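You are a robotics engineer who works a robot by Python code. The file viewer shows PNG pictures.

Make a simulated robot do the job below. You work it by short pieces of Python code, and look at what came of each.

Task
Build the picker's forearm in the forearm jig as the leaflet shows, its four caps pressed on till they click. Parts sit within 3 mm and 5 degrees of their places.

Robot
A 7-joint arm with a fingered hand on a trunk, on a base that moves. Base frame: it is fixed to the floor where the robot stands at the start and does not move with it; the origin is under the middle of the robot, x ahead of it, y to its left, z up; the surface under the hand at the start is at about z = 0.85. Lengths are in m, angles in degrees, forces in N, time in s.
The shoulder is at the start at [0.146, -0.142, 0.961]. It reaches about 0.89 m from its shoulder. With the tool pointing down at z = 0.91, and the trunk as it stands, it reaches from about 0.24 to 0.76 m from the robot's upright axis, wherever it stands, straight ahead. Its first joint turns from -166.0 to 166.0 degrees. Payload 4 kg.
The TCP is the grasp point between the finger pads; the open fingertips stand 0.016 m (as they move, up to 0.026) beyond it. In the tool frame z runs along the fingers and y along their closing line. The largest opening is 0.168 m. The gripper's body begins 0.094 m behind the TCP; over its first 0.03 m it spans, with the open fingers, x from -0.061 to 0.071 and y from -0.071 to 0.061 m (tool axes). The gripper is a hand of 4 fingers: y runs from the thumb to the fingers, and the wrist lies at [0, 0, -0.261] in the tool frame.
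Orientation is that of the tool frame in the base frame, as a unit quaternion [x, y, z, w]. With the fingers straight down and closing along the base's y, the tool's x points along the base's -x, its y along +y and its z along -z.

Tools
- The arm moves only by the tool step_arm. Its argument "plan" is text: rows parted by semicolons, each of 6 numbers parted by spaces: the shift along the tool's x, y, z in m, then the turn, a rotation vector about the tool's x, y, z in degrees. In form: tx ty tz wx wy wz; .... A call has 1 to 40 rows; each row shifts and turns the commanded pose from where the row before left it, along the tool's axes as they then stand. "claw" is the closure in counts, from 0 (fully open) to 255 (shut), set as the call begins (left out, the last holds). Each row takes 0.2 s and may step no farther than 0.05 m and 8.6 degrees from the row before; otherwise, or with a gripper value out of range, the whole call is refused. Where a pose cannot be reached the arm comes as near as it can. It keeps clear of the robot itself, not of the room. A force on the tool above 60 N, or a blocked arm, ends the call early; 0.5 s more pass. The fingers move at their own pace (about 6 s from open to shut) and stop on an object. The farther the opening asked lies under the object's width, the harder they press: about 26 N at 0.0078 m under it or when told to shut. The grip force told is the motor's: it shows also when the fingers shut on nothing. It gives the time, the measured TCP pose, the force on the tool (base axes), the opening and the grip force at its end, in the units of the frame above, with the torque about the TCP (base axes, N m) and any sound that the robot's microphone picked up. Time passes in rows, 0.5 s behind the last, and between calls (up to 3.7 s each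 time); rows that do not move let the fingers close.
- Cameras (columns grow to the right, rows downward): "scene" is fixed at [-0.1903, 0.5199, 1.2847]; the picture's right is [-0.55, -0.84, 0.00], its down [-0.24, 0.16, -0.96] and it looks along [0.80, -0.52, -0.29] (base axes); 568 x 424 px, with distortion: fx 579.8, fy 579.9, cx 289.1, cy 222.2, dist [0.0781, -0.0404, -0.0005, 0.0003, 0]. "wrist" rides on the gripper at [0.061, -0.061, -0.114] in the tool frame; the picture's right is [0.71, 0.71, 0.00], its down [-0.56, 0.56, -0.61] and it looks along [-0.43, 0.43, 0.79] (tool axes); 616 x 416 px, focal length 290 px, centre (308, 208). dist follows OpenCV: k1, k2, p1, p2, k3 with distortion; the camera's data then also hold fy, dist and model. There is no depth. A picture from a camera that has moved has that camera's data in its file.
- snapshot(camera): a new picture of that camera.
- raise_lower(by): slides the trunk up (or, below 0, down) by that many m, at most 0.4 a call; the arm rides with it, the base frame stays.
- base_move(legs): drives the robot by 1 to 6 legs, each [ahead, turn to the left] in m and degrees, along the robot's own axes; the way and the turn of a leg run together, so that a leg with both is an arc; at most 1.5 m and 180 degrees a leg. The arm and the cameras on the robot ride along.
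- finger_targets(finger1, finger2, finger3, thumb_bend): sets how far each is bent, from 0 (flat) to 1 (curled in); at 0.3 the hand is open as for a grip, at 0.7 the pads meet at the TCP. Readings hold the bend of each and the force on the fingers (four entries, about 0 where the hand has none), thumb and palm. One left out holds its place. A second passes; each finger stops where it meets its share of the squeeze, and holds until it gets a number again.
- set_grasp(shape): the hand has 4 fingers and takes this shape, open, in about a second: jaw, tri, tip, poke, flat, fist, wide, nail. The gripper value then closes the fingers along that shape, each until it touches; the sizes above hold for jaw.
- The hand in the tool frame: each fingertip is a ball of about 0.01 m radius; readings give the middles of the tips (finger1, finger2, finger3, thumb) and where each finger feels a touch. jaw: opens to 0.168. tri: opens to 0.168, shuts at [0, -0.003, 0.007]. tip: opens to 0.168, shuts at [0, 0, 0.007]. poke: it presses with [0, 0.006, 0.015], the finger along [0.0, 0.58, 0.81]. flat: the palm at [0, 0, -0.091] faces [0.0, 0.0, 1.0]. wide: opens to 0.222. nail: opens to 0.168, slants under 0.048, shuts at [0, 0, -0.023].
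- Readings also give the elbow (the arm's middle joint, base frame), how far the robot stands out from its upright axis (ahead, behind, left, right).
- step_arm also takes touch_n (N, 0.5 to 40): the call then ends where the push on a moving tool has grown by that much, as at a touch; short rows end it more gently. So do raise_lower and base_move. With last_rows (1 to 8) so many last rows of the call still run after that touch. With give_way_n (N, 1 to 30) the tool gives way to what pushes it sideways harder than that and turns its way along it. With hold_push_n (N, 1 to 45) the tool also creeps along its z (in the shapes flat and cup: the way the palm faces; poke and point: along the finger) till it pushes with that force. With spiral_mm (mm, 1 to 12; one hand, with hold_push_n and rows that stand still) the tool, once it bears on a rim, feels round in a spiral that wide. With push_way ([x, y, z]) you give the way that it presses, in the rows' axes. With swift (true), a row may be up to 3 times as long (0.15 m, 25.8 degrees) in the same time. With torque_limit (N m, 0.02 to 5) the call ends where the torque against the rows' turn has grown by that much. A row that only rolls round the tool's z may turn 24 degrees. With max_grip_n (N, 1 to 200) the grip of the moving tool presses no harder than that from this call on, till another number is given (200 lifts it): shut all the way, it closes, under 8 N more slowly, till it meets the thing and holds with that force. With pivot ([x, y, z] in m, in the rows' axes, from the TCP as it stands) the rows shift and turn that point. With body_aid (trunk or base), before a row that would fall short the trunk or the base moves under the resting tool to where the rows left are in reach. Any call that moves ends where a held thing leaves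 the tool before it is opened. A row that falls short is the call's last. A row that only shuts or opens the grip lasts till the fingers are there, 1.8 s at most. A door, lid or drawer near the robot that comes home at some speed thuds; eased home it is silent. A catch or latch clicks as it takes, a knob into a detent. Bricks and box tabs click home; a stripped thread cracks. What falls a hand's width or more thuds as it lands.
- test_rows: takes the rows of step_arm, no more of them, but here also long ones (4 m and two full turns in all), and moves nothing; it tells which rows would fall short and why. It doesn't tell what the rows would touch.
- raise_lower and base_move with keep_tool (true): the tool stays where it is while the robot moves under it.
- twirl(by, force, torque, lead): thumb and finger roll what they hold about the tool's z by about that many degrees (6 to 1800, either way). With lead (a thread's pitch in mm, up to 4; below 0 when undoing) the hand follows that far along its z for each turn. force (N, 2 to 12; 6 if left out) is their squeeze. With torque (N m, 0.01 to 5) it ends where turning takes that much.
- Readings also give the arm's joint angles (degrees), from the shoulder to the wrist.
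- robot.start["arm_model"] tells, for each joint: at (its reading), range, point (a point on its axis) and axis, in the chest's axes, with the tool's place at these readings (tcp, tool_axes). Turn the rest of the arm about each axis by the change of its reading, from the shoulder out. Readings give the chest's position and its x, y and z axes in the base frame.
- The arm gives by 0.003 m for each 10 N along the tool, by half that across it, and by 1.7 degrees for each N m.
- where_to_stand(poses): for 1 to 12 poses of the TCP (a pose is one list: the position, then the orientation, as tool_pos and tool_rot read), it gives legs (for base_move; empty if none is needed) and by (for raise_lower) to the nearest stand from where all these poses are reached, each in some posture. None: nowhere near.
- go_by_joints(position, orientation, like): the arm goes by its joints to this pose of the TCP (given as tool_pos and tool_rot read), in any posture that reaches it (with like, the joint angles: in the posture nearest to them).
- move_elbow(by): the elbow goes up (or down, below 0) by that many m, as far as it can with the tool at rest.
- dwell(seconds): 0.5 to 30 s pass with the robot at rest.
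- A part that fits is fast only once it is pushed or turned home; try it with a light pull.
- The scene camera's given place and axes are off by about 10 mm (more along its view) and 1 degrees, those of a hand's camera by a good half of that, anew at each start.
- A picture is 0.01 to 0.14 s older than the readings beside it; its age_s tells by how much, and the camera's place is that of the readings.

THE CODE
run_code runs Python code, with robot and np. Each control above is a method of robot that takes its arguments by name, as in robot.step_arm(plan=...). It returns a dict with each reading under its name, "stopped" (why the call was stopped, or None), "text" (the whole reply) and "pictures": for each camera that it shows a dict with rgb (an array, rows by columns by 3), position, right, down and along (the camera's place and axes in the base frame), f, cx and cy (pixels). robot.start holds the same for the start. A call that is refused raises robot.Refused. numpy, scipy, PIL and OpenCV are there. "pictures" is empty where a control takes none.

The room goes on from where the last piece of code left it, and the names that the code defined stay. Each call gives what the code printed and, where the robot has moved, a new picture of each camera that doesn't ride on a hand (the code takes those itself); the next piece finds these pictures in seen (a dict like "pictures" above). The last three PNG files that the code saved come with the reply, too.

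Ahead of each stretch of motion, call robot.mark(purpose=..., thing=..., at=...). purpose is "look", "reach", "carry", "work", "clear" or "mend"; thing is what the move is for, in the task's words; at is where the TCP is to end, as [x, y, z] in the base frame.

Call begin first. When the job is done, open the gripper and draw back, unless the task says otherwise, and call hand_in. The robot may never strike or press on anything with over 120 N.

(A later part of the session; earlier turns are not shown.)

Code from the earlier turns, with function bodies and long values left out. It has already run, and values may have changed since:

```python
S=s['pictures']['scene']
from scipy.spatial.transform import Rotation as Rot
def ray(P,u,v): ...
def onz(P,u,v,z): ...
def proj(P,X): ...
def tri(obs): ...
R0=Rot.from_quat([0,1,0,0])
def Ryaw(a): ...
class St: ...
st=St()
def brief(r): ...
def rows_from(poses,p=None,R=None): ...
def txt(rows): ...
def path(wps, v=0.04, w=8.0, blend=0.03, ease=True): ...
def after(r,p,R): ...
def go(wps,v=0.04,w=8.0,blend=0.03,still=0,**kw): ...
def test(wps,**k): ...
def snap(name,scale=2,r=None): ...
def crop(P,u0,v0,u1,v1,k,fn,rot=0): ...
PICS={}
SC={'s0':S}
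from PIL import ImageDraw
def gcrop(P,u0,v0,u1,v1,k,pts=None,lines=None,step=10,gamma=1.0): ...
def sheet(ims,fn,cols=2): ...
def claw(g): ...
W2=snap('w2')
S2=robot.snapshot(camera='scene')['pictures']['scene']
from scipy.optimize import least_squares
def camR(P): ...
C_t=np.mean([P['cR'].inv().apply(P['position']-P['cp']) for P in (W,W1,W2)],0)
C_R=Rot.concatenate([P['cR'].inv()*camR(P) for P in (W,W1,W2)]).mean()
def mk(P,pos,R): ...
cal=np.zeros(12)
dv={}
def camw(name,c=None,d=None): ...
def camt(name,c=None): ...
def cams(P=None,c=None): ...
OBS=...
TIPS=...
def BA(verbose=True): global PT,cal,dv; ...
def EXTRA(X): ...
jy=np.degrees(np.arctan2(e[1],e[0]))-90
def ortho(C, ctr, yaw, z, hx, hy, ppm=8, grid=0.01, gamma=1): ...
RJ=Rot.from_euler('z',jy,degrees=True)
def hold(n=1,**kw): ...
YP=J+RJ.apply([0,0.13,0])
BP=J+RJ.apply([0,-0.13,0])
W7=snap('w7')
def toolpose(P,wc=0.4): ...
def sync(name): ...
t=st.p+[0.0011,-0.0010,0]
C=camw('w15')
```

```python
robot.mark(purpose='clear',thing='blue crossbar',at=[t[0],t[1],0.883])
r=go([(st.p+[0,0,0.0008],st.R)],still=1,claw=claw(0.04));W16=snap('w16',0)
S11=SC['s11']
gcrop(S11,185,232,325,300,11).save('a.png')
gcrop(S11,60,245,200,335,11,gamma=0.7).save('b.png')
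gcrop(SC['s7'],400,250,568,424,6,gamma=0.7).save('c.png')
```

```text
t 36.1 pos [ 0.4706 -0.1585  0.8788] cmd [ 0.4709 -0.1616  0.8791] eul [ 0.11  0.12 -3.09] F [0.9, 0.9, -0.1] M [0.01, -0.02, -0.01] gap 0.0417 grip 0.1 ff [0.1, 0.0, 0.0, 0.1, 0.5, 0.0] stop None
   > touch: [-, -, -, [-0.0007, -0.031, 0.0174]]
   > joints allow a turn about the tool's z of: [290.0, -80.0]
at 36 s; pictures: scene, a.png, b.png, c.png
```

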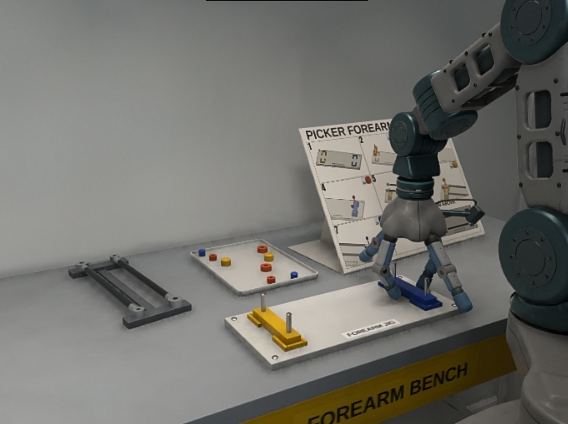

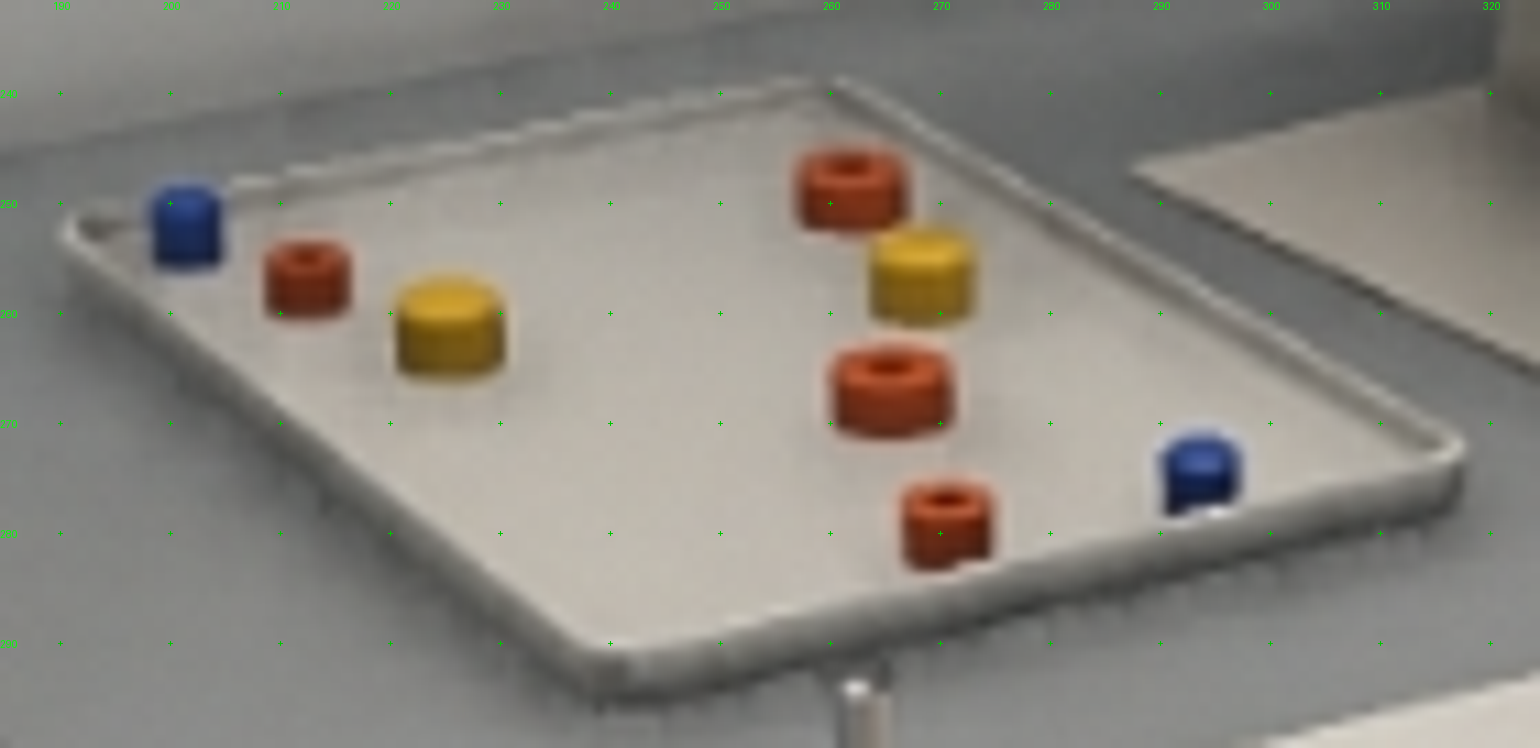

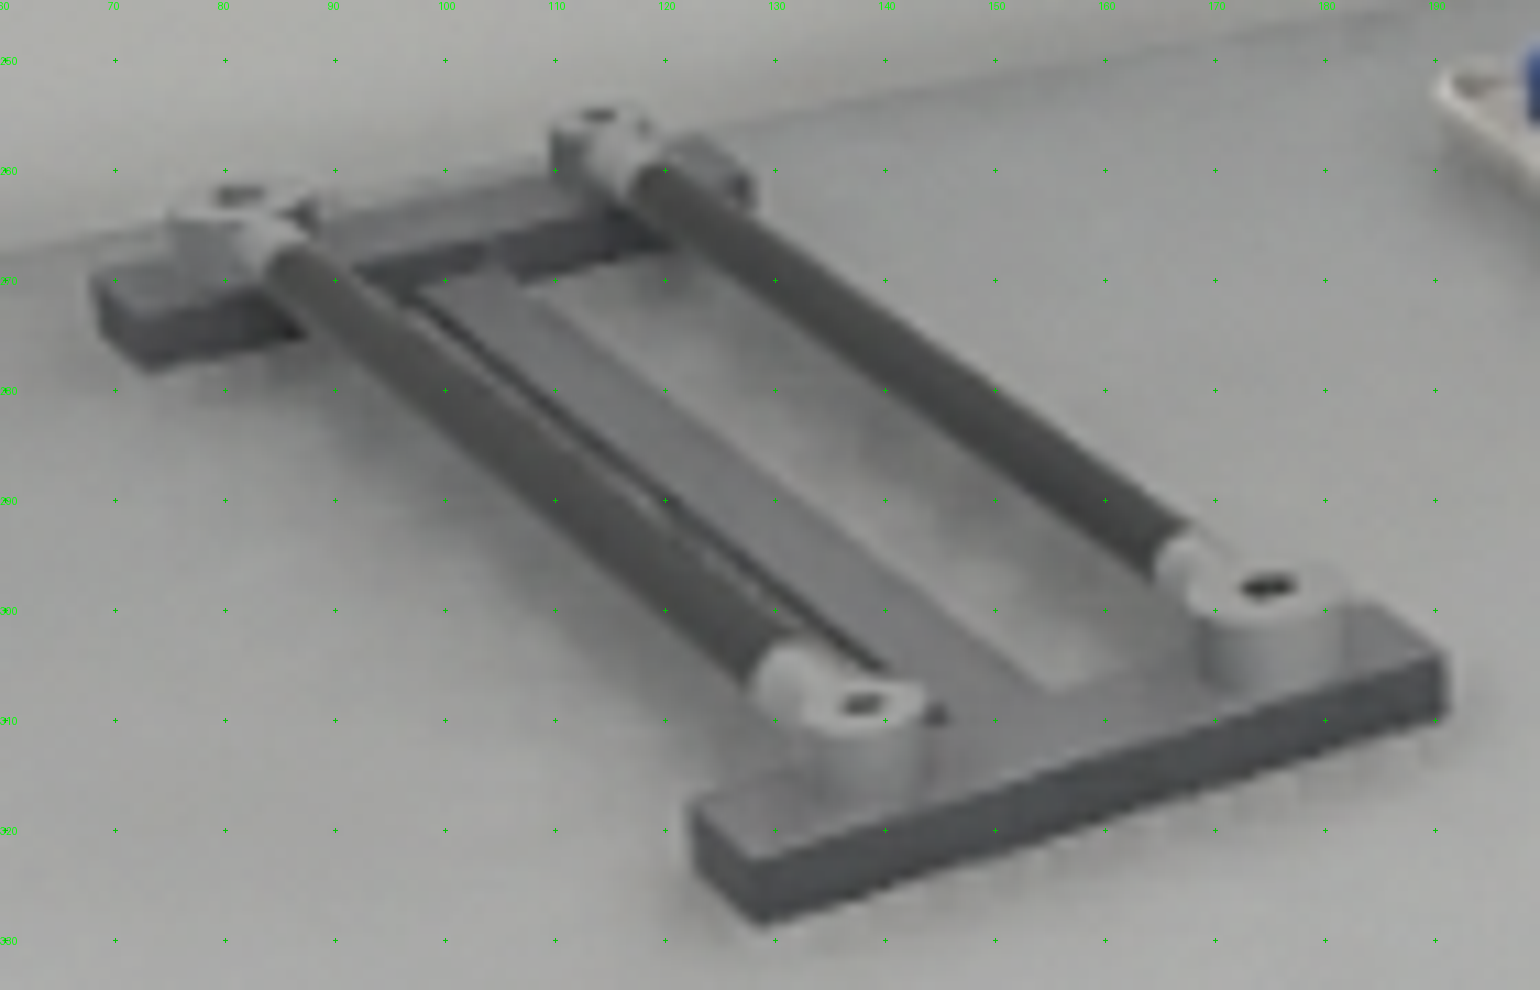

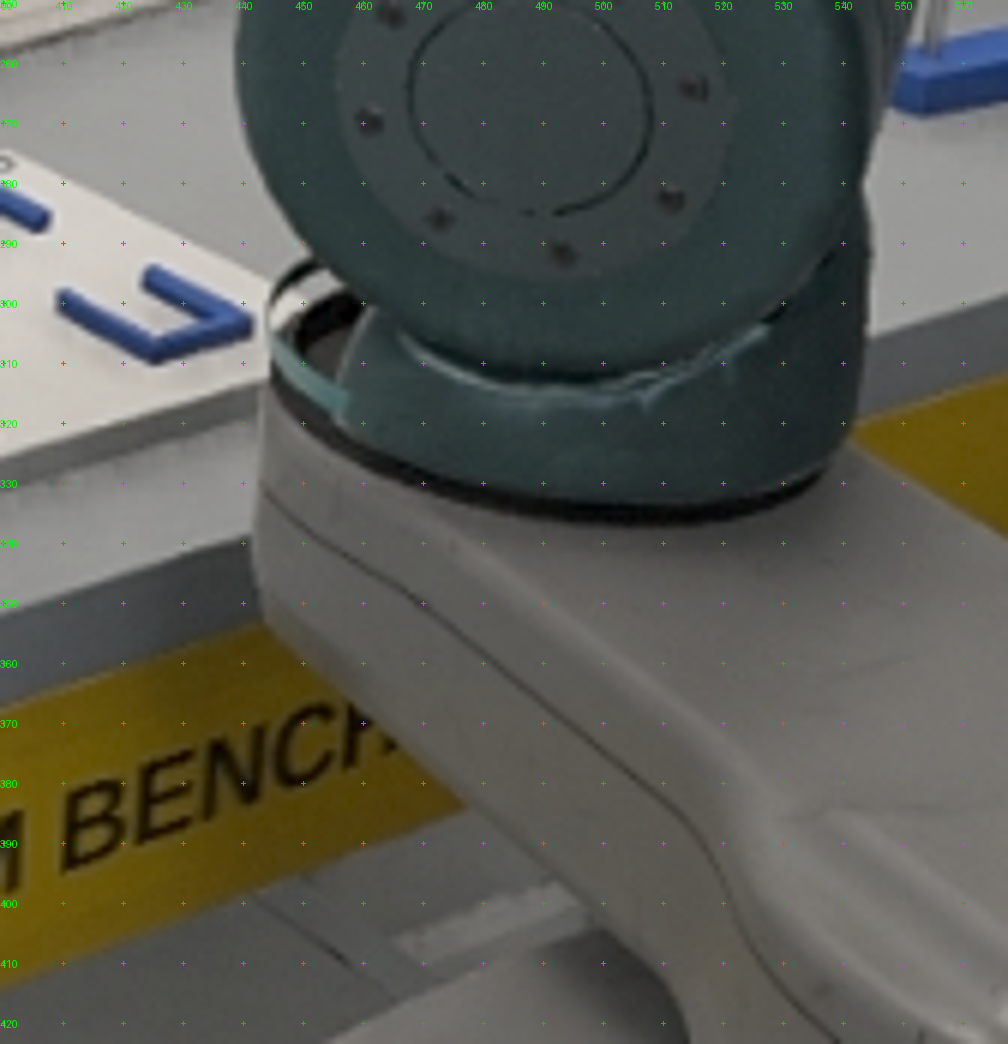

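```python
CS=cams(S11)
px={'L1':(265.5,265.0,.8625),'L2':(262,246.5,.8625),'S1':(270.6,276.9,.8625),'S2':(212.4,255,.8625),'YC1':(268.4,254.4,.8645),'YC2':(225.4,259,.8645),'BC1':(293.7,272.6,.8645),'BC2':(201.4,249.7,.8645),
'An':(138,308.6,.875),'Af':(81.3,262.3,.875),'Bn':(174.8,297.8,.875),'Bf':(114,255,.875),'tNL':(238,292,.858),'tNR':(319,272,.858),'tFL':(189,251.5,.858),'tFR':(260,238,.858),'foot':(287,246.7,.851)}
PP={k:onz(CS,*v) for k,v in px.items()}
for k,v in PP.items(): print(k,v)
print(np.linalg.norm(PP['An']-PP['Af']),np.linalg.norm(PP['Bn']-PP['Bf']))
print('wall',onz(CS,60,267.5,.85),onz(CS,185,245,.85))
print('leaf top',[onz(CS,299,128.3,z) for z in (1.08,1.1,1.12)])
sh=np.array([0.06+0.166*np.cos(np.radians(15.5)),-0.166*np.sin(np.radians(15.5))])
th=np.linspace(0,2*np.pi,50)
L=[proj(CS,np.c_[sh[0]+0.065*np.cos(th),sh[1]+0.065*np.sin(th),z+0*th]) for z in (0.96,0.92,0.90,0.88)]
L+=[proj(CS,np.c_[0.06+0.09*np.cos(th),0.09*np.sin(th),z+0*th]) for z in (0.88,)]
gcrop(SC['s7'],400,250,568,424,6,gamma=0.7,lines=L).save('c.png')
def pose(p,yaw): return [float(x) for x in p]+[float(x) for x in Ryaw(yaw).as_quat()]
ps=[pose(PP['BC2']+[0,0,.006],-3),pose((PP['An']+PP['Af'])/2,-3),pose(PP['L2']+[0,0,.008],-3),pose([0.431,-0.159,0.893],-3),pose([0.447,0.1,0.893],-3),pose([0.44,-0.03,0.9],-93),pose([0.44,-0.03,0.9],87),pose([0.431,-0.159,0.95],-45)]
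print(robot.where_to_stand(poses=ps)['text'])
print(st.last['text'])
```

```text
L1 [ 0.7235 -0.0273  0.8625]
L2 [ 0.8201 -0.0768  0.8625]
S1 [ 0.6666 -0.0041  0.8625]
S2 [0.8325 0.0338 0.8625]
YC1 [ 0.7665 -0.0601  0.8645]
YC2 [0.7922 0.0247 0.8645]
BC1 [ 0.656  -0.0485  0.8645]
BC2 [0.8692 0.041  0.8645]
An [0.648  0.2528 0.875 ]
Af [0.9066 0.2726 0.875 ]
Bn [0.6534 0.189  0.875 ]
Bf [0.9114 0.209  0.875 ]
tNL [0.6493 0.0739 0.858 ]
tNR [ 0.6449 -0.0991  0.858 ]
tFL [0.8904 0.0599 0.858 ]
tFR [ 0.8827 -0.1086  0.858 ]
foot [ 0.8163 -0.1378  0.851 ]
0.25936227600997275 0.2587590824689619
wall [0.9691 0.2997 0.85  ] [0.9548 0.0413 0.85  ]
leaf top [array([ 0.9698, -0.2738,  1.08  ]), array([ 0.8521, -0.1938,  1.1   ]), array([ 0.7345, -0.1138,  1.12  ])]
legs: [[0.0, 45.0], [0.2121, 0.0], [0.0, -45.0]]
by: 0.0
t: 36.1
tool_pos: [0.4706, -0.1585, 0.8788]
tool_rot: [0.027, 1.0, 0.001, -0.001]
ft_force: [0.9, 0.9, -0.1]
moment: [0.01, -0.02, -0.01]
finger_gap: 0.0417
grip_force: 0.1
shape: tip
bend: [0.05, 0.61, 0.05, 0.6]
finger forces: [0.1, 0.0, 0.0, 0.1, 0.5, 0.0]
fingertips: [[0.1241, -0.0004, -0.0125], [-0.0001, 0.0291, 0.0057], [-0.123, -0.0005, -0.0117], [-0.0011, -0.0297, 0.0057]]
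touch: [-, -, -, [-0.0007, -0.031, 0.0174]]
joint angles: [44.1, -35.4, 3.8, 126.8, -0.1, 49.4, -95.4]
elbow: [0.2335, -0.123, 1.3011]
joints allow a turn about the tool's z of: [290.0, -80.0]
trunk travel left (down, up): [-0.524, 0.066]
robot x, y, heading: [0.0027, -0.0013, -0.2]
stands out: [0.607, 0.255, 0.267, 0.267]
chest position: [0.0007, -0.0002, 1.0404]
chest axes: [[1.0, 0.0, 0.0], [0.0, 1.0, 0.0], [0.0, 0.0, 1.0]]
at 36 s; pictures: scene, c.png
```

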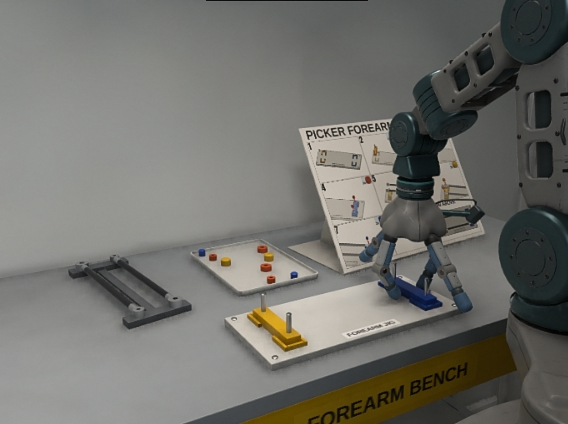

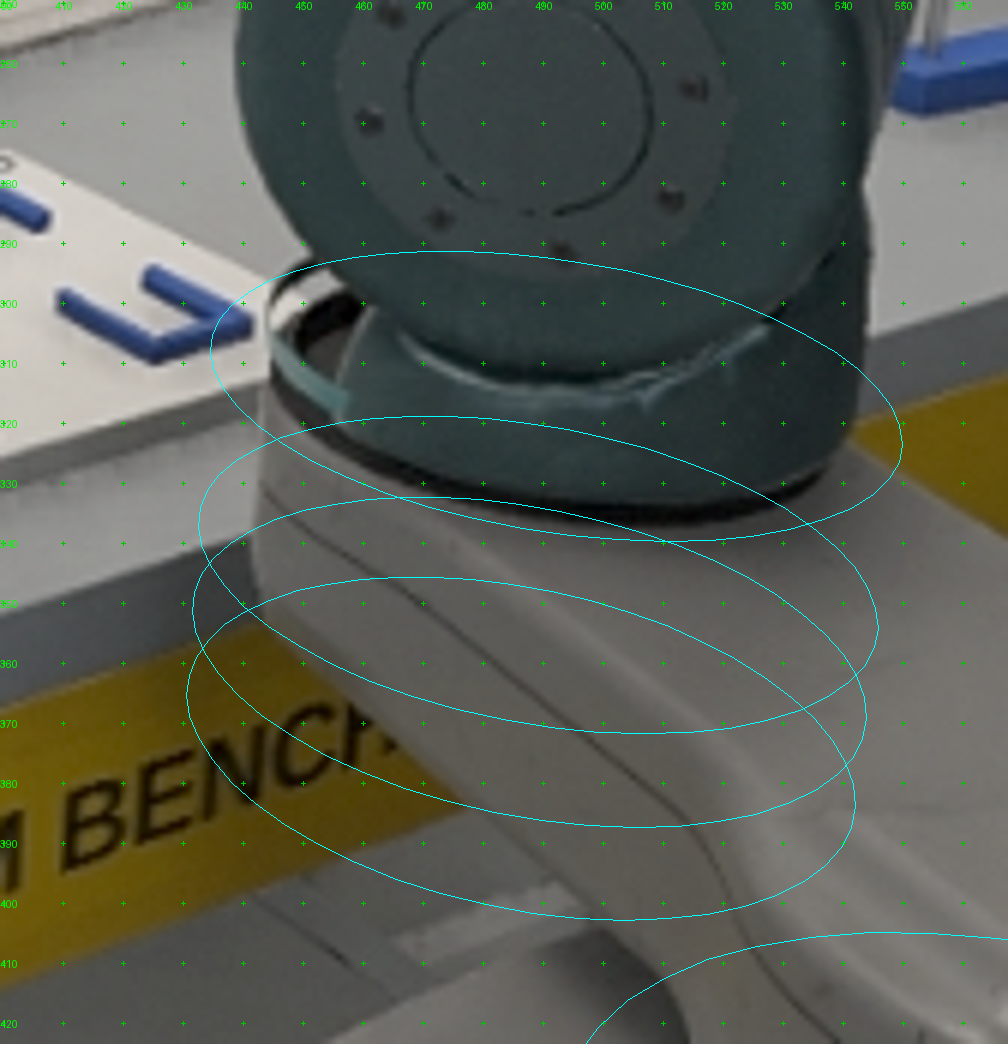

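```python
C=camw('w0')
for z in (0.7,0.75,0.8): print(z,[onz(C,u/2,v/2,z) for u,v in [(1085,20),(1110,150),(1180,255)]])
for z in (0.2,0.3): print(z,[onz(C,u/2,v/2,z) for u,v in [(720,0),(840,160),(890,172)]])
L=[proj(CS,np.c_[0.06+0.09*np.cos(th),0.09*np.sin(th),z+0*th]) for z in (0.88,0.8,0.75)]
sheet([gcrop(S11,380,280,568,424,4,gamma=0.6,lines=L),gcrop(S,380,280,568,424,4,gamma=0.6)],'a.png')
p7=W7['tp'];L=[proj(CS,np.c_[p7[0]+0.04*np.cos(th),p7[1]+0.04*np.sin(th),p7[2]+z+0*th]) for z in (0.26,0.19,0.12)]
p1=st.last['tool_pos'];L2=[proj(CS,np.c_[p1[0]+0.04*np.cos(th),p1[1]+0.04*np.sin(th),p1[2]+z+0*th]) for z in (0.26,0.19,0.12)]
p2=W2['tp'];L3=[proj(CS,np.c_[p2[0]+0.04*np.cos(th),p2[1]+0.04*np.sin(th),p2[2]+z+0*th]) for z in (0.26,0.19,0.12)]
sheet([gcrop(SC['s7'],220,50,360,260,4,gamma=0.6,lines=L),gcrop(seen['scene'],360,40,500,250,4,gamma=0.6,lines=L2),gcrop(S2,428,20,568,230,4,gamma=0.6,lines=L3)],'b.png',3)
AM=robot.start['arm_model']
def fk(q,chest):
    pts=[np.array(p,float) for p in AM['point']]+[np.array(AM['tcp'],float)];ax=[np.array(a,float) for a in AM['axis']];R=R0
    for i in range(7):
        Q=Rot.from_rotvec(ax[i]/np.linalg.norm(ax[i])*np.radians(q[i]-AM['at'][i]))
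        for j in range(i+1,8):
            pts[j]=pts[i]+Q.apply(pts[j]-pts[i])
            if j<7: ax[j]=Q.apply(ax[j])
        R=Q*R
    return np.array(pts)+chest,R
print(fk(st.last['joint angles'],np.array(st.last['chest position']))[0])
rg=np.array(AM['range'])
def ik(p,R,chest,q0):
    f=lambda q:(lambda a:np.r_[(a[0][-1]-p)*1000,(a[1]*R.inv()).as_rotvec()*300,(q-q0)*0.01])(fk(q,chest))
    s=least_squares(f,np.clip(q0,rg[:,0]+1,rg[:,1]-1),bounds=(rg[:,0],rg[:,1]),max_nfev=60);return s.x.round(0),np.linalg.norm(s.fun[:6]).round(1)
q0=np.array([50,-35,0,110,0,60,-50.])
for ch in ([0.13,0,1.08],):
    for p,y in [(PP['BC2']+[0,0,.006],-90),(PP['BC2']+[0,0,.07],-90),(PP['L2']+[0,0,.008],-45),([0.431,-0.159,0.888],-60),([0.447,0.1,0.888],-60),([0.44,-0.03,0.9],-93),([0.44,-0.03,0.9],87),([0.777,0.263,0.875],4)]:
        print(ch,p,y,*ik(np.array(p),Ryaw(y),np.array(ch),q0))
```

```text
0.7 [array([ 0.1233, -0.0017,  0.7   ]), array([0.1393, 0.1037, 0.7   ]), array([0.124 , 0.2421, 0.7   ])]
0.75 [array([ 0.1451, -0.0274,  0.75  ]), array([0.1596, 0.0675, 0.75  ]), array([0.1458, 0.192 , 0.75  ])]
0.8 [array([ 0.167, -0.053,  0.8  ]), array([0.1798, 0.0313, 0.8   ]), array([0.1676, 0.1419, 0.8   ])]
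0.2 [array([ 0.26, -0.13,  0.2 ]), array([0.2535, 0.1734, 0.2   ]), array([0.2051, 0.2475, 0.2   ])]
0.3 [array([ 0.2681, -0.1427,  0.3   ]), array([0.2623, 0.1303, 0.3   ]), array([0.2187, 0.1969, 0.3   ])]
[[ 0.0607 -0.0002  0.8807]
 [ 0.1799 -0.1157  0.9607]
 [ 0.1799 -0.1157  1.0405]
 [ 0.2325 -0.1238  1.2998]
 [ 0.4144 -0.1516  1.1894]
 [ 0.4706 -0.1601  1.1406]
 [ 0.4706 -0.1601  1.0706]
 [ 0.4707 -0.1598  0.8798]]
[0.13, 0, 1.08] [0.8692 0.041  0.8705] -90 [  9. -17.  56.  54.   0.  70.   7.] 0.0
[0.13, 0, 1.08] [0.8692 0.041  0.9345] -90 [  7. -14.  53.  48.   0.  80.   7.] 0.0
[0.13, 0, 1.08] [ 0.8201 -0.0768  0.8705] -45 [ 26. -26.  46.  73.   0.  61. -45.] 0.0
[0.13, 0, 1.08] [0.431, -0.159, 0.888] -60 [ 81. -82.  -7. 147.   0.  40. -29.] 0.0
[0.13, 0, 1.08] [0.447, 0.1, 0.888] -60 [ 30. -88.  -7. 147.   0.  40.  28.] 0.0
[0.13, 0, 1.08] [0.44, -0.03, 0.9] -93 [ 63. -97. -10. 147.   0.  43.  37.] 0.0
[0.13, 0, 1.08] [0.44, -0.03, 0.9] 87 [  63.  -97.  -10.  147.    0.   43. -143.] 0.0
[0.13, 0, 1.08] [0.777, 0.263, 0.875] 4 [  1. -33.  49.  66.   0.  65. -62.] 0.0
at 36 s; pictures: a.png, b.png
```

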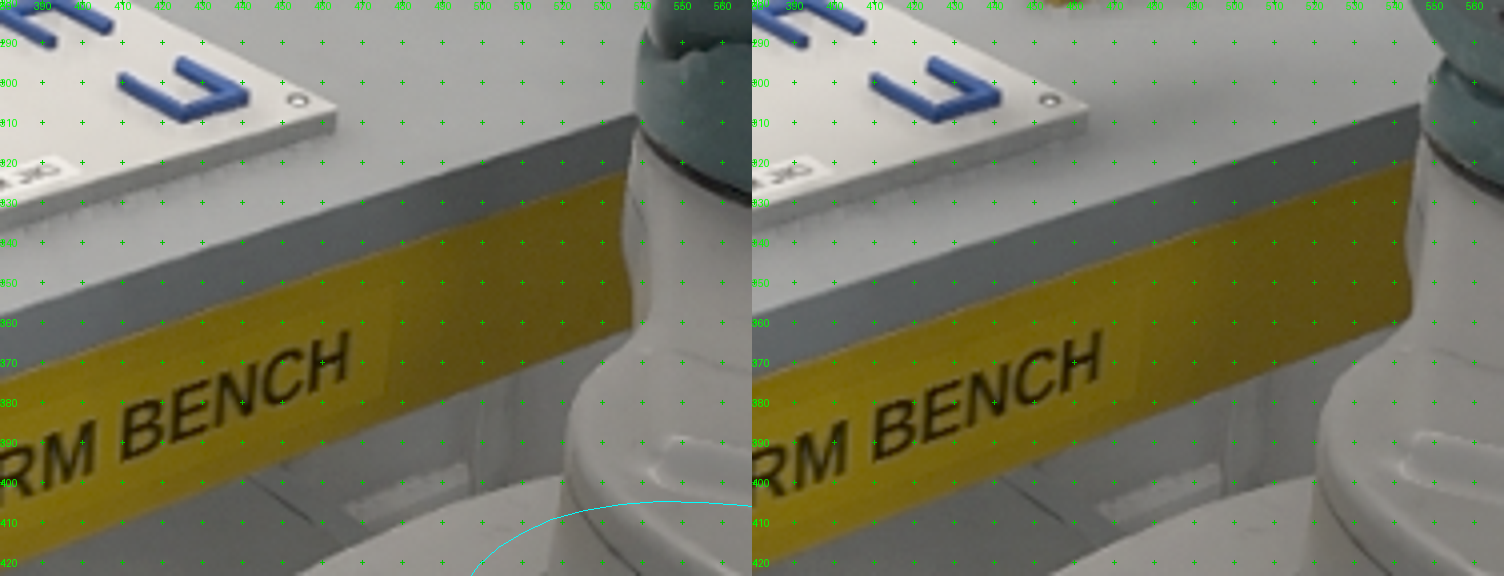

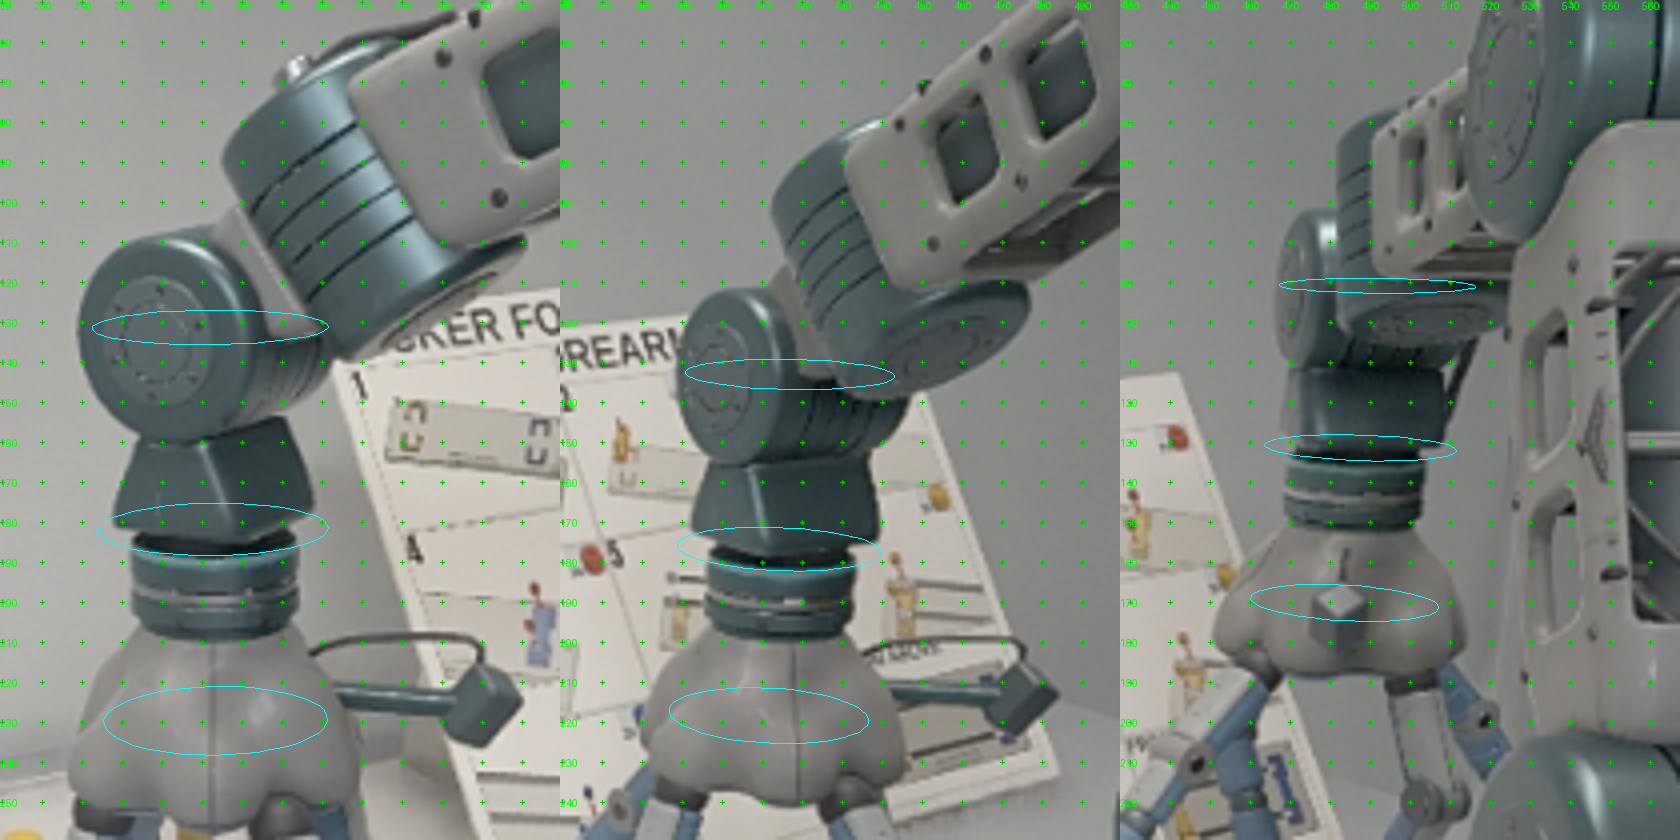

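```python
st.p=np.array([0.4703,-0.1600,0.8790]);st.R=Rot.concatenate([toolpose(PICS[n])[1] for n in ('w13','w15','w16')]).mean()
robot.mark(purpose='clear',thing='blue crossbar',at=[0.53,-0.03,0.97])
r=go([([0.4703,-0.16,0.955],Ryaw(-3)),([0.53,-0.03,0.97],Ryaw(-3))],v=0.04)
W17=snap('w17');SC['s17']=robot.snapshot(camera='scene')['pictures']['scene']
robot.mark(purpose='reach',thing='wide red spacer',at=[0.655,-0.03,0.97])
r=robot.base_move(legs=[[0.125,0]]);print(r['text']);st.last=r
W18=snap('w18');sync('w18');print(st.p)
```

```text
t 37.8 pos [ 0.5291 -0.0321  0.9686] cmd [ 0.53 -0.03  0.97] eul [-0.47  0.33 -3.21] F [-0.3, 0.5, -0.1] M [0.02, -0.01, 0.03] gap 0.0423 grip 0.1 ff [0.0, 0.0, 0.0, 0.0, 0.0, 0.0] stop None
   > joints allow a turn about the tool's z of: [270.0, -100.0]
t: 39.3
tool_pos: [0.6544, -0.0308, 0.9701]
tool_rot: [0.026, 1.0, -0.004, 0.0]
ft_force: [-0.7, 0.3, 0.5]
moment: [0.01, 0.02, 0.02]
finger_gap: 0.0423
grip_force: 0.0
shape: tip
bend: [0.05, 0.61, 0.05, 0.6]
finger forces: [0.0, 0.0, 0.1, 0.1, 0.1, 0.0]
fingertips: [[0.1241, -0.0004, -0.0125], [-0.0001, 0.0291, 0.0057], [-0.1233, 0.0007, -0.0118], [-0.0011, -0.0297, 0.0057]]
joint angles: [27.5, -35.8, 2.1, 109.3, 1.0, 68.7, -79.4]
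elbow: [0.3765, -0.0695, 1.2998]
trunk travel left (down, up): [-0.524, 0.066]
robot x, y, heading: [0.126, -0.0004, 0.0]
stands out: [0.667, 0.255, 0.267, 0.267]
chest position: [0.1248, -0.0006, 1.0403]
chest axes: [[1.0, 0.0039, -0.0004], [-0.0039, 1.0, 0.0], [0.0004, 0.0, 1.0]]
[ 0.6549 -0.0308  0.9694]
at 39 s; pictures: scene, w17.png, w18.png
```

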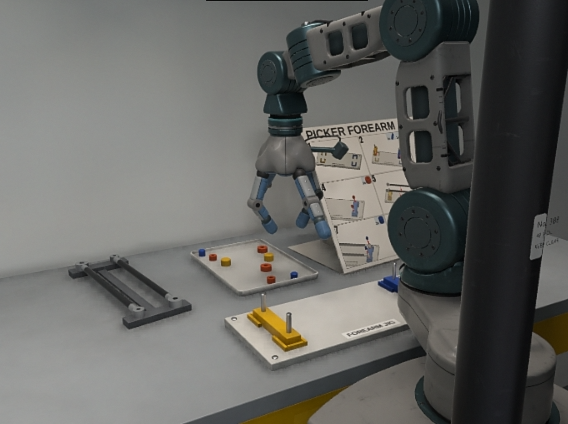

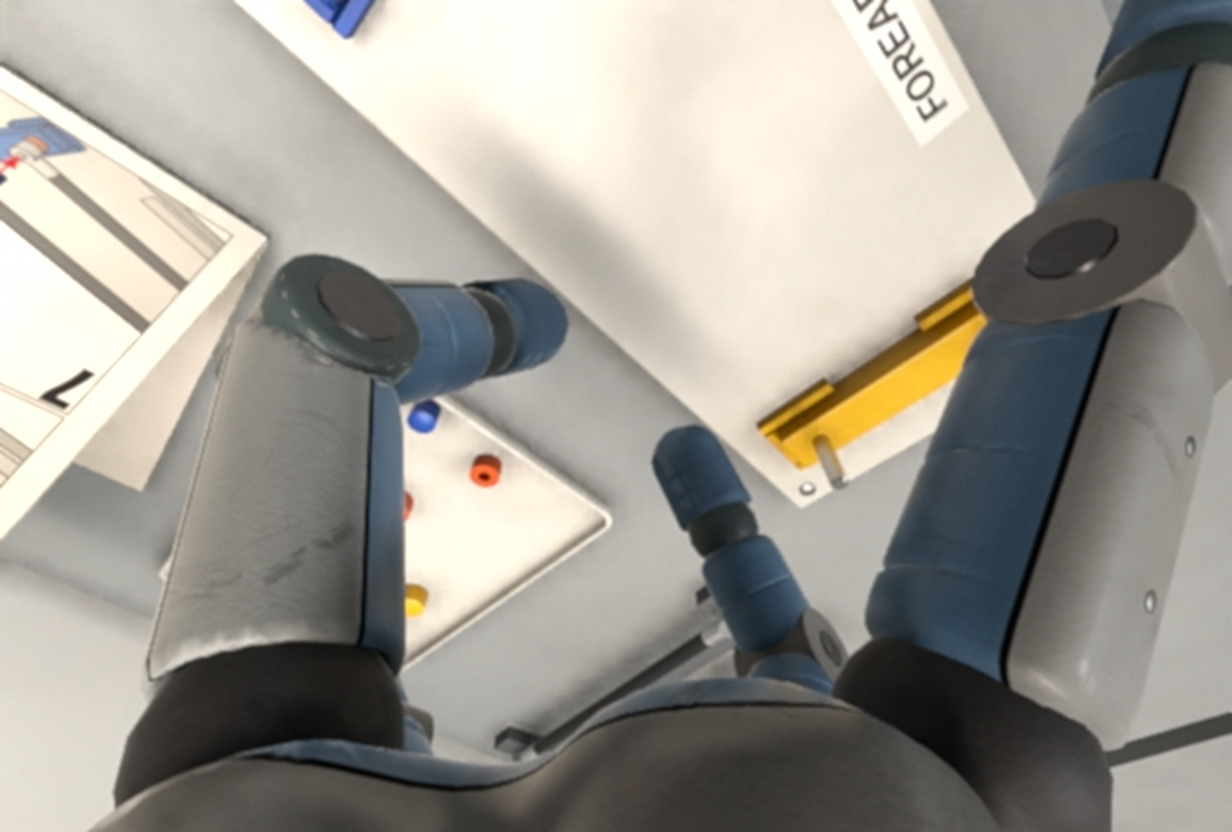

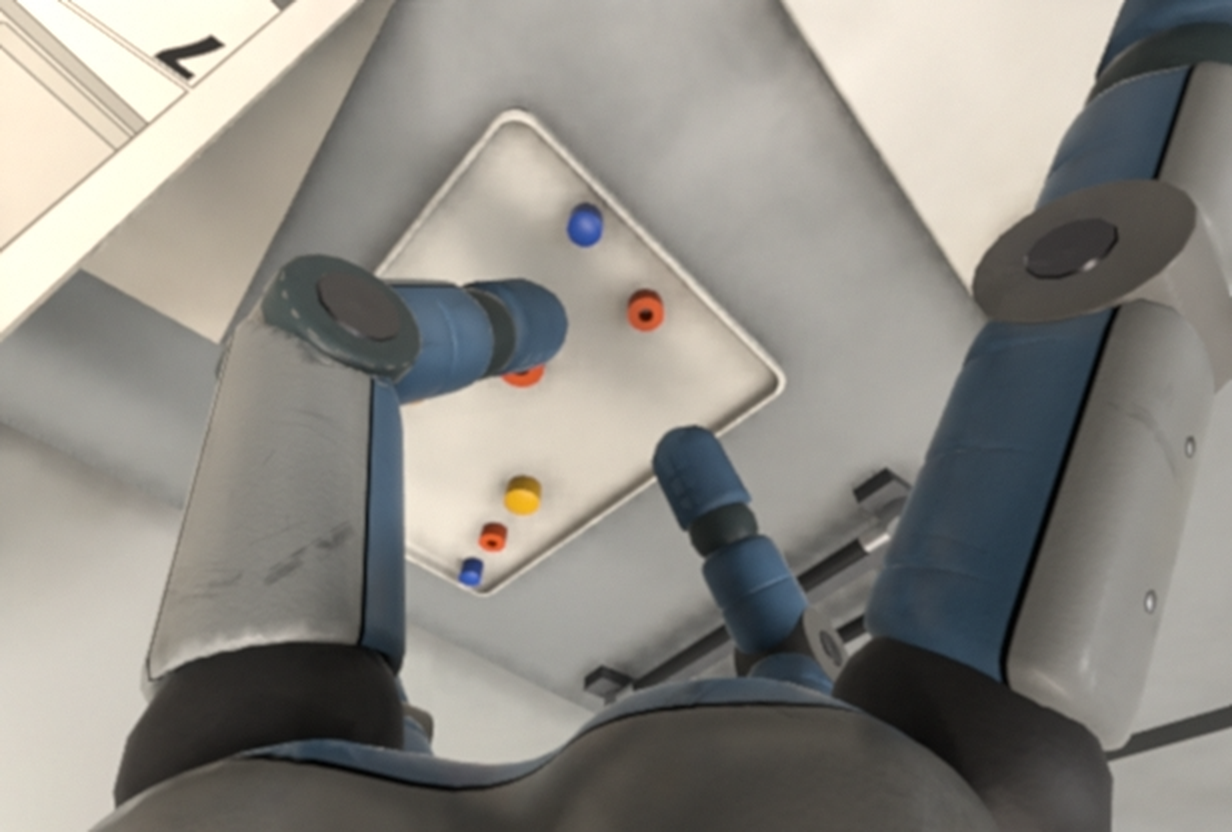

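```python
PT['sNL']=PT['sFL']+PT['sNR']-PT['sFR'];PT['YC2']=PP['YC2'];PT['S2']=PP['S2'];PT['BC2']=PP['BC2']
PT['pYF']=np.r_[(YP+RJ.apply([.04,0,0]))[:2],.906];PT['pYN']=np.r_[(YP+RJ.apply([-.04,0,0]))[:2],.906];PT['pBF']=np.r_[(BP+RJ.apply([.04,0,0]))[:2],.906];PT['pBN']=np.r_[(BP+RJ.apply([-.04,0,0]))[:2],.906]
lst=[('w7','sNL'),('w7','sFL'),('w7','rs1'),('w7','YC2'),('w7','S2'),('w10','sFL'),('w10','cFL'),('w10','rs1'),('w10','pYF'),('w10','pYN'),('w10','sNL'),('w12','sNR'),('w12','sNL'),('w12','rl1'),('w16','sNR'),('w16','pBF'),('w16','pBN'),('w16','bcap'),('w17','sFL'),('w17','pYF'),('w17','rs1'),('w17','lBL'),('w18','rs1'),('w18','bcap'),('w18','S2'),('w18','YC2'),('s','pYF'),('s','pYN'),('s','pBF'),('s','pBN')]
ims=[]
for v,n in lst:
    C=cams(SC['s17']) if v=='s' else camw(v);u,w=np.round(proj(C,PT[n])[0]).astype(int)
    im=gcrop(C,u-13,w-13,u+13,w+13,10,step=5);ImageDraw.Draw(im).text((100,245),v+' '+n,fill=(255,0,0));ims.append(im);print(v,n,u-13,w-13,end='; ')
sheet(ims,'a.png',6)
```

```text
w7 sNL 419 123; w7 sFL 263 238; w7 rs1 34 231; w7 YC2 32 314; w7 S2 33 330; w10 sFL 262 259; w10 cFL 263 272; w10 rs1 11 252; w10 pYF 234 268; w10 pYN 365 174; w10 sNL 436 138; w12 sNR 348 13; w12 sNL 564 303; w12 rl1 240 358; w16 sNR 340 16; w16 pBF 229 269; w16 pBN 360 175; w16 bcap 252 353; w17 sFL 389 231; w17 pYF 406 228; w17 rs1 228 225; w17 lBL 121 106; w18 rs1 308 143; w18 bcap 278 99; w18 S2 233 257; w18 YC2 248 237; s pYF 250 280; s pYN 275 300; s pBF 381 250; s pBN 413 265;
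at 39 s; pictures: a.png
```

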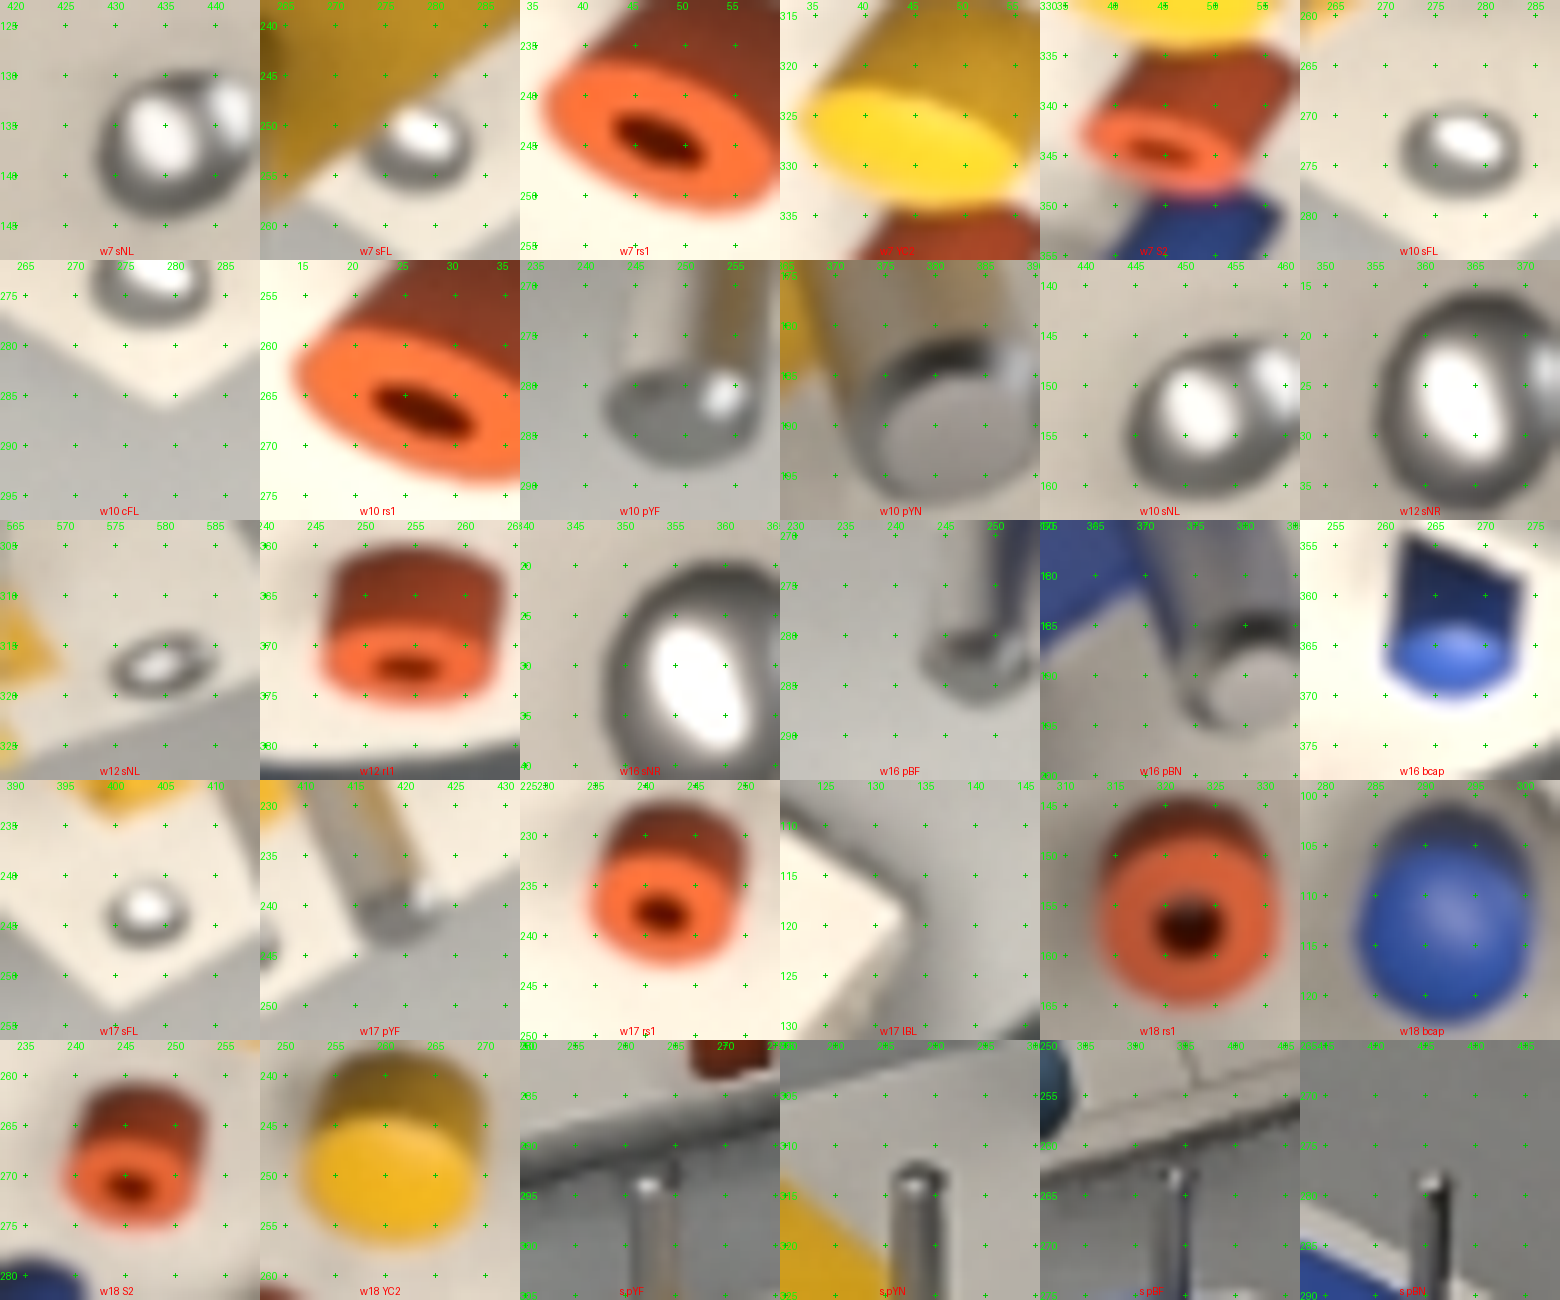

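```python
new=[('w7','sNL',436.6,137),('w7','sFL',278.1,252.4),('w7','rs1',47.5,244.4),('w7','YC2',44.8,328.4),('w7','S2',44.6,344.7),('w10','sFL',277.6,273.5),('w10','cFL',279,286.7),('w10','rs1',27,266.4),('w10','pYF',249.6,284.5),('w10','pYN',382.3,192),('w10','sNL',453,153.2),('w12','sNR',365.2,26.6),('w12','sNL',579.8,317),('w12','rl1',254.2,372.2),('w16','sNR',358.6,31.5),('w16','pBF',248,284.5),('w16','pBN',381,191.3),('w16','bcap',266.5,366.7),('w17','sFL',403.2,243.8),('w17','pYF',418.8,241.9),('w17','rs1',241.6,237.7),('w17','lBL',133.4,118.8),('w17','cFL',399.8,254),('w18','rs1',322.2,156.8),('w18','bcap',291.7,114.2),('w18','S2',245.4,271.1),('w18','YC2',260.4,250.7),('s','pYF',262.9,293),('s','pYN',288.4,312.9),('s','pBF',394.1,262.7),('s','pBN',425.9,278.2),('s','sNL',274.3,356.8),('s','S2',212.4,255),('s','YC2',225.4,258.8)]
for v,n,u,w in new: OBS.setdefault(n,{})[v]=(u,w)
def BA(verbose=True):
    global cal,dv,PT
    views=sorted({v for o in OBS.values() for v in o if v!='s'}|{t[0] for t in TIPS}); names=list(OBS)
    X0=[PT[n] for n in names]
    x0=np.r_[cal,np.concatenate([dv.get(v,np.zeros(6)) for v in views]),np.ravel(X0)]
    byv={v:([i for i,n in enumerate(names) if v in OBS[n]],np.array([OBS[n][v] for n in names if v in OBS[n]])) for v in views+['s']}
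    def res(x,show=False):
        c=x[:12];d=x[12:12+6*len(views)].reshape(-1,6);XX=x[12+6*len(views):].reshape(-1,3);X=dict(zip(names,XX))
        C={v:camw(v,c,d[i]) for i,v in enumerate(views)};C['s']=cams(None,c);C['t']=camt('w0',c)
        r=[c[:3]/0.003,c[3:6]/0.007,c[6:9]/0.01,c[9:]/0.015,(d/np.r_[[0.0007]*3,[0.0015]*3]).ravel()]
        for v,(ix,uv) in byv.items():
            e=proj(C[v],XX[ix])-uv;r.append(e.ravel()/0.35)
            if show: print(v,np.abs(e).max().round(2),d[views.index(v)] if v!='s' else '')
        for v,i,k,uv in TIPS:
            t=PICS[v]['tips'][i]
            if k=='s': p,R=C[v]['T'];t=p+R.apply(t)
            r.append((proj(C[k],t)[0]-uv)/(0.8 if k=='s' else 1.5))
        r.append(EXTRA(X))
        r.append(np.r_[C['w10']['T'][0][2]-0.0175-X['cNR'][2],C['w16']['T'][0][2]-0.0174-X['cNR'][2],X['cNR'][2]-0.862]/0.0003)
        r.append(np.r_[X['pYF'][2]-X['pYN'][2],X['pBF'][2]-X['pBN'][2],X['sNL'][2]-X['sNR'][2]]/0.0001)
        return np.concatenate(r)
    s=least_squares(res,x0,x_scale=0.001,loss='soft_l1',f_scale=2,max_nfev=15)
    cal=s.x[:12];dv.update(zip(views,s.x[12:12+6*len(views)].reshape(-1,6)));PT.update(zip(names,s.x[12+6*len(views):].reshape(-1,3)))
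    if verbose: res(s.x,True)
    print('cal',cal,'\nsd',np.sqrt(np.diag(np.linalg.inv(s.jac.T@s.jac)))[:12],s.cost)
BA()
for k,v in PT.items(): print(k,v)
D=lambda a,b:np.linalg.norm(PT[a]-PT[b]).round(4)
print(D('cNR','cFR'),D('cFL','cFR'),D('pYF','pYN'),D('pBF','pBN'),D('pYF','pBF'),D('pYN','pBN'))
C=camw('w18')
sheet([ortho(C,PT[n],0,PT[n][2],0.02,0.02,12,0.005) for n in ('rs1','bcap','YC2','rl1')],'a.png')
ortho(C,[0.765,-0.02],jy,0.858,0.15,0.12,4,0.02).save('b.png')
```

```text
w0 0.56 [-0.0003  0.0002  0.0005  0.0004 -0.0002 -0.0001]
w1 0.28 [-0.0002  0.0003 -0.0002  0.0001  0.0008  0.0003]
w10 0.24 [ 0.0001 -0.0011 -0.0004  0.0005 -0.0003 -0.0001]
w12 0.09 [ 0.0006 -0.0004 -0.0005 -0.0004  0.0001 -0.0005]
w16 0.07 [ 0.0003 -0.001  -0.0002  0.0001 -0.0002  0.0003]
w17 0.27 [ 0.      0.0006  0.0003  0.0005 -0.0002 -0.    ]
w18 0.13 [-0.0006 -0.0002 -0.     -0.      0.0001  0.0001]
w2 0.14 [ 0.0007  0.0001 -0.0001  0.0003 -0.0002  0.0002]
w7 0.21 [ 0.0006 -0.0001 -0.0007 -0.0002  0.0003  0.0002]
s 0.66 
cal [ 0.0031 -0.0034 -0.0057  0.0011  0.0056 -0.006   0.0033 -0.0065 -0.0073  0.0077  0.0023 -0.0018] 
sd [0.0005 0.0005 0.0005 0.0016 0.0019 0.0019 0.0021 0.0019 0.0019 0.0014 0.0018 0.0022] 34.66444788503118
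cNR [ 0.3881 -0.206   0.8617]
cFR [ 0.5467 -0.2161  0.8617]
cFL [0.5692 0.1424 0.8616]
cNL [0.4106 0.1525 0.8617]
sNR [ 0.4003 -0.195   0.8622]
sFR [ 0.5361 -0.2036  0.8622]
sFL [0.5572 0.1317 0.8622]
lBL [ 0.6229 -0.1417  0.8536]
lBR [ 0.6365 -0.5651  0.8525]
y1 [ 0.4708 -0.4044  0.8649]
y2 [ 0.4843 -0.2954  0.865 ]
y3 [ 0.5083 -0.2982  0.865 ]
y2b [ 0.4848 -0.2962  0.8501]
yp1 [ 0.4851 -0.3917  0.8943]
yp2 [ 0.4952 -0.3121  0.8943]
Y1 [ 0.4199 -0.3699  0.865 ]
Yp1 [ 0.4339 -0.3584  0.8943]
bcap [ 0.6548 -0.0476  0.8651]
rs1 [ 0.6659 -0.0036  0.8631]
rl1 [ 0.7245 -0.0277  0.8627]
sNL [0.4215 0.1404 0.8622]
YC2 [0.7926 0.0249 0.8654]
S2 [0.8337 0.0331 0.8634]
BC2 [0.8692 0.041  0.8645]
pYF [0.5275 0.0952 0.9074]
pYN [0.4478 0.1006 0.9074]
pBF [ 0.5103 -0.1631  0.907 ]
pBN [ 0.4304 -0.158   0.907 ]
0.1589 0.3592 0.0799 0.08 0.2589 0.2592
at 39 s; pictures: a.png, b.png
```

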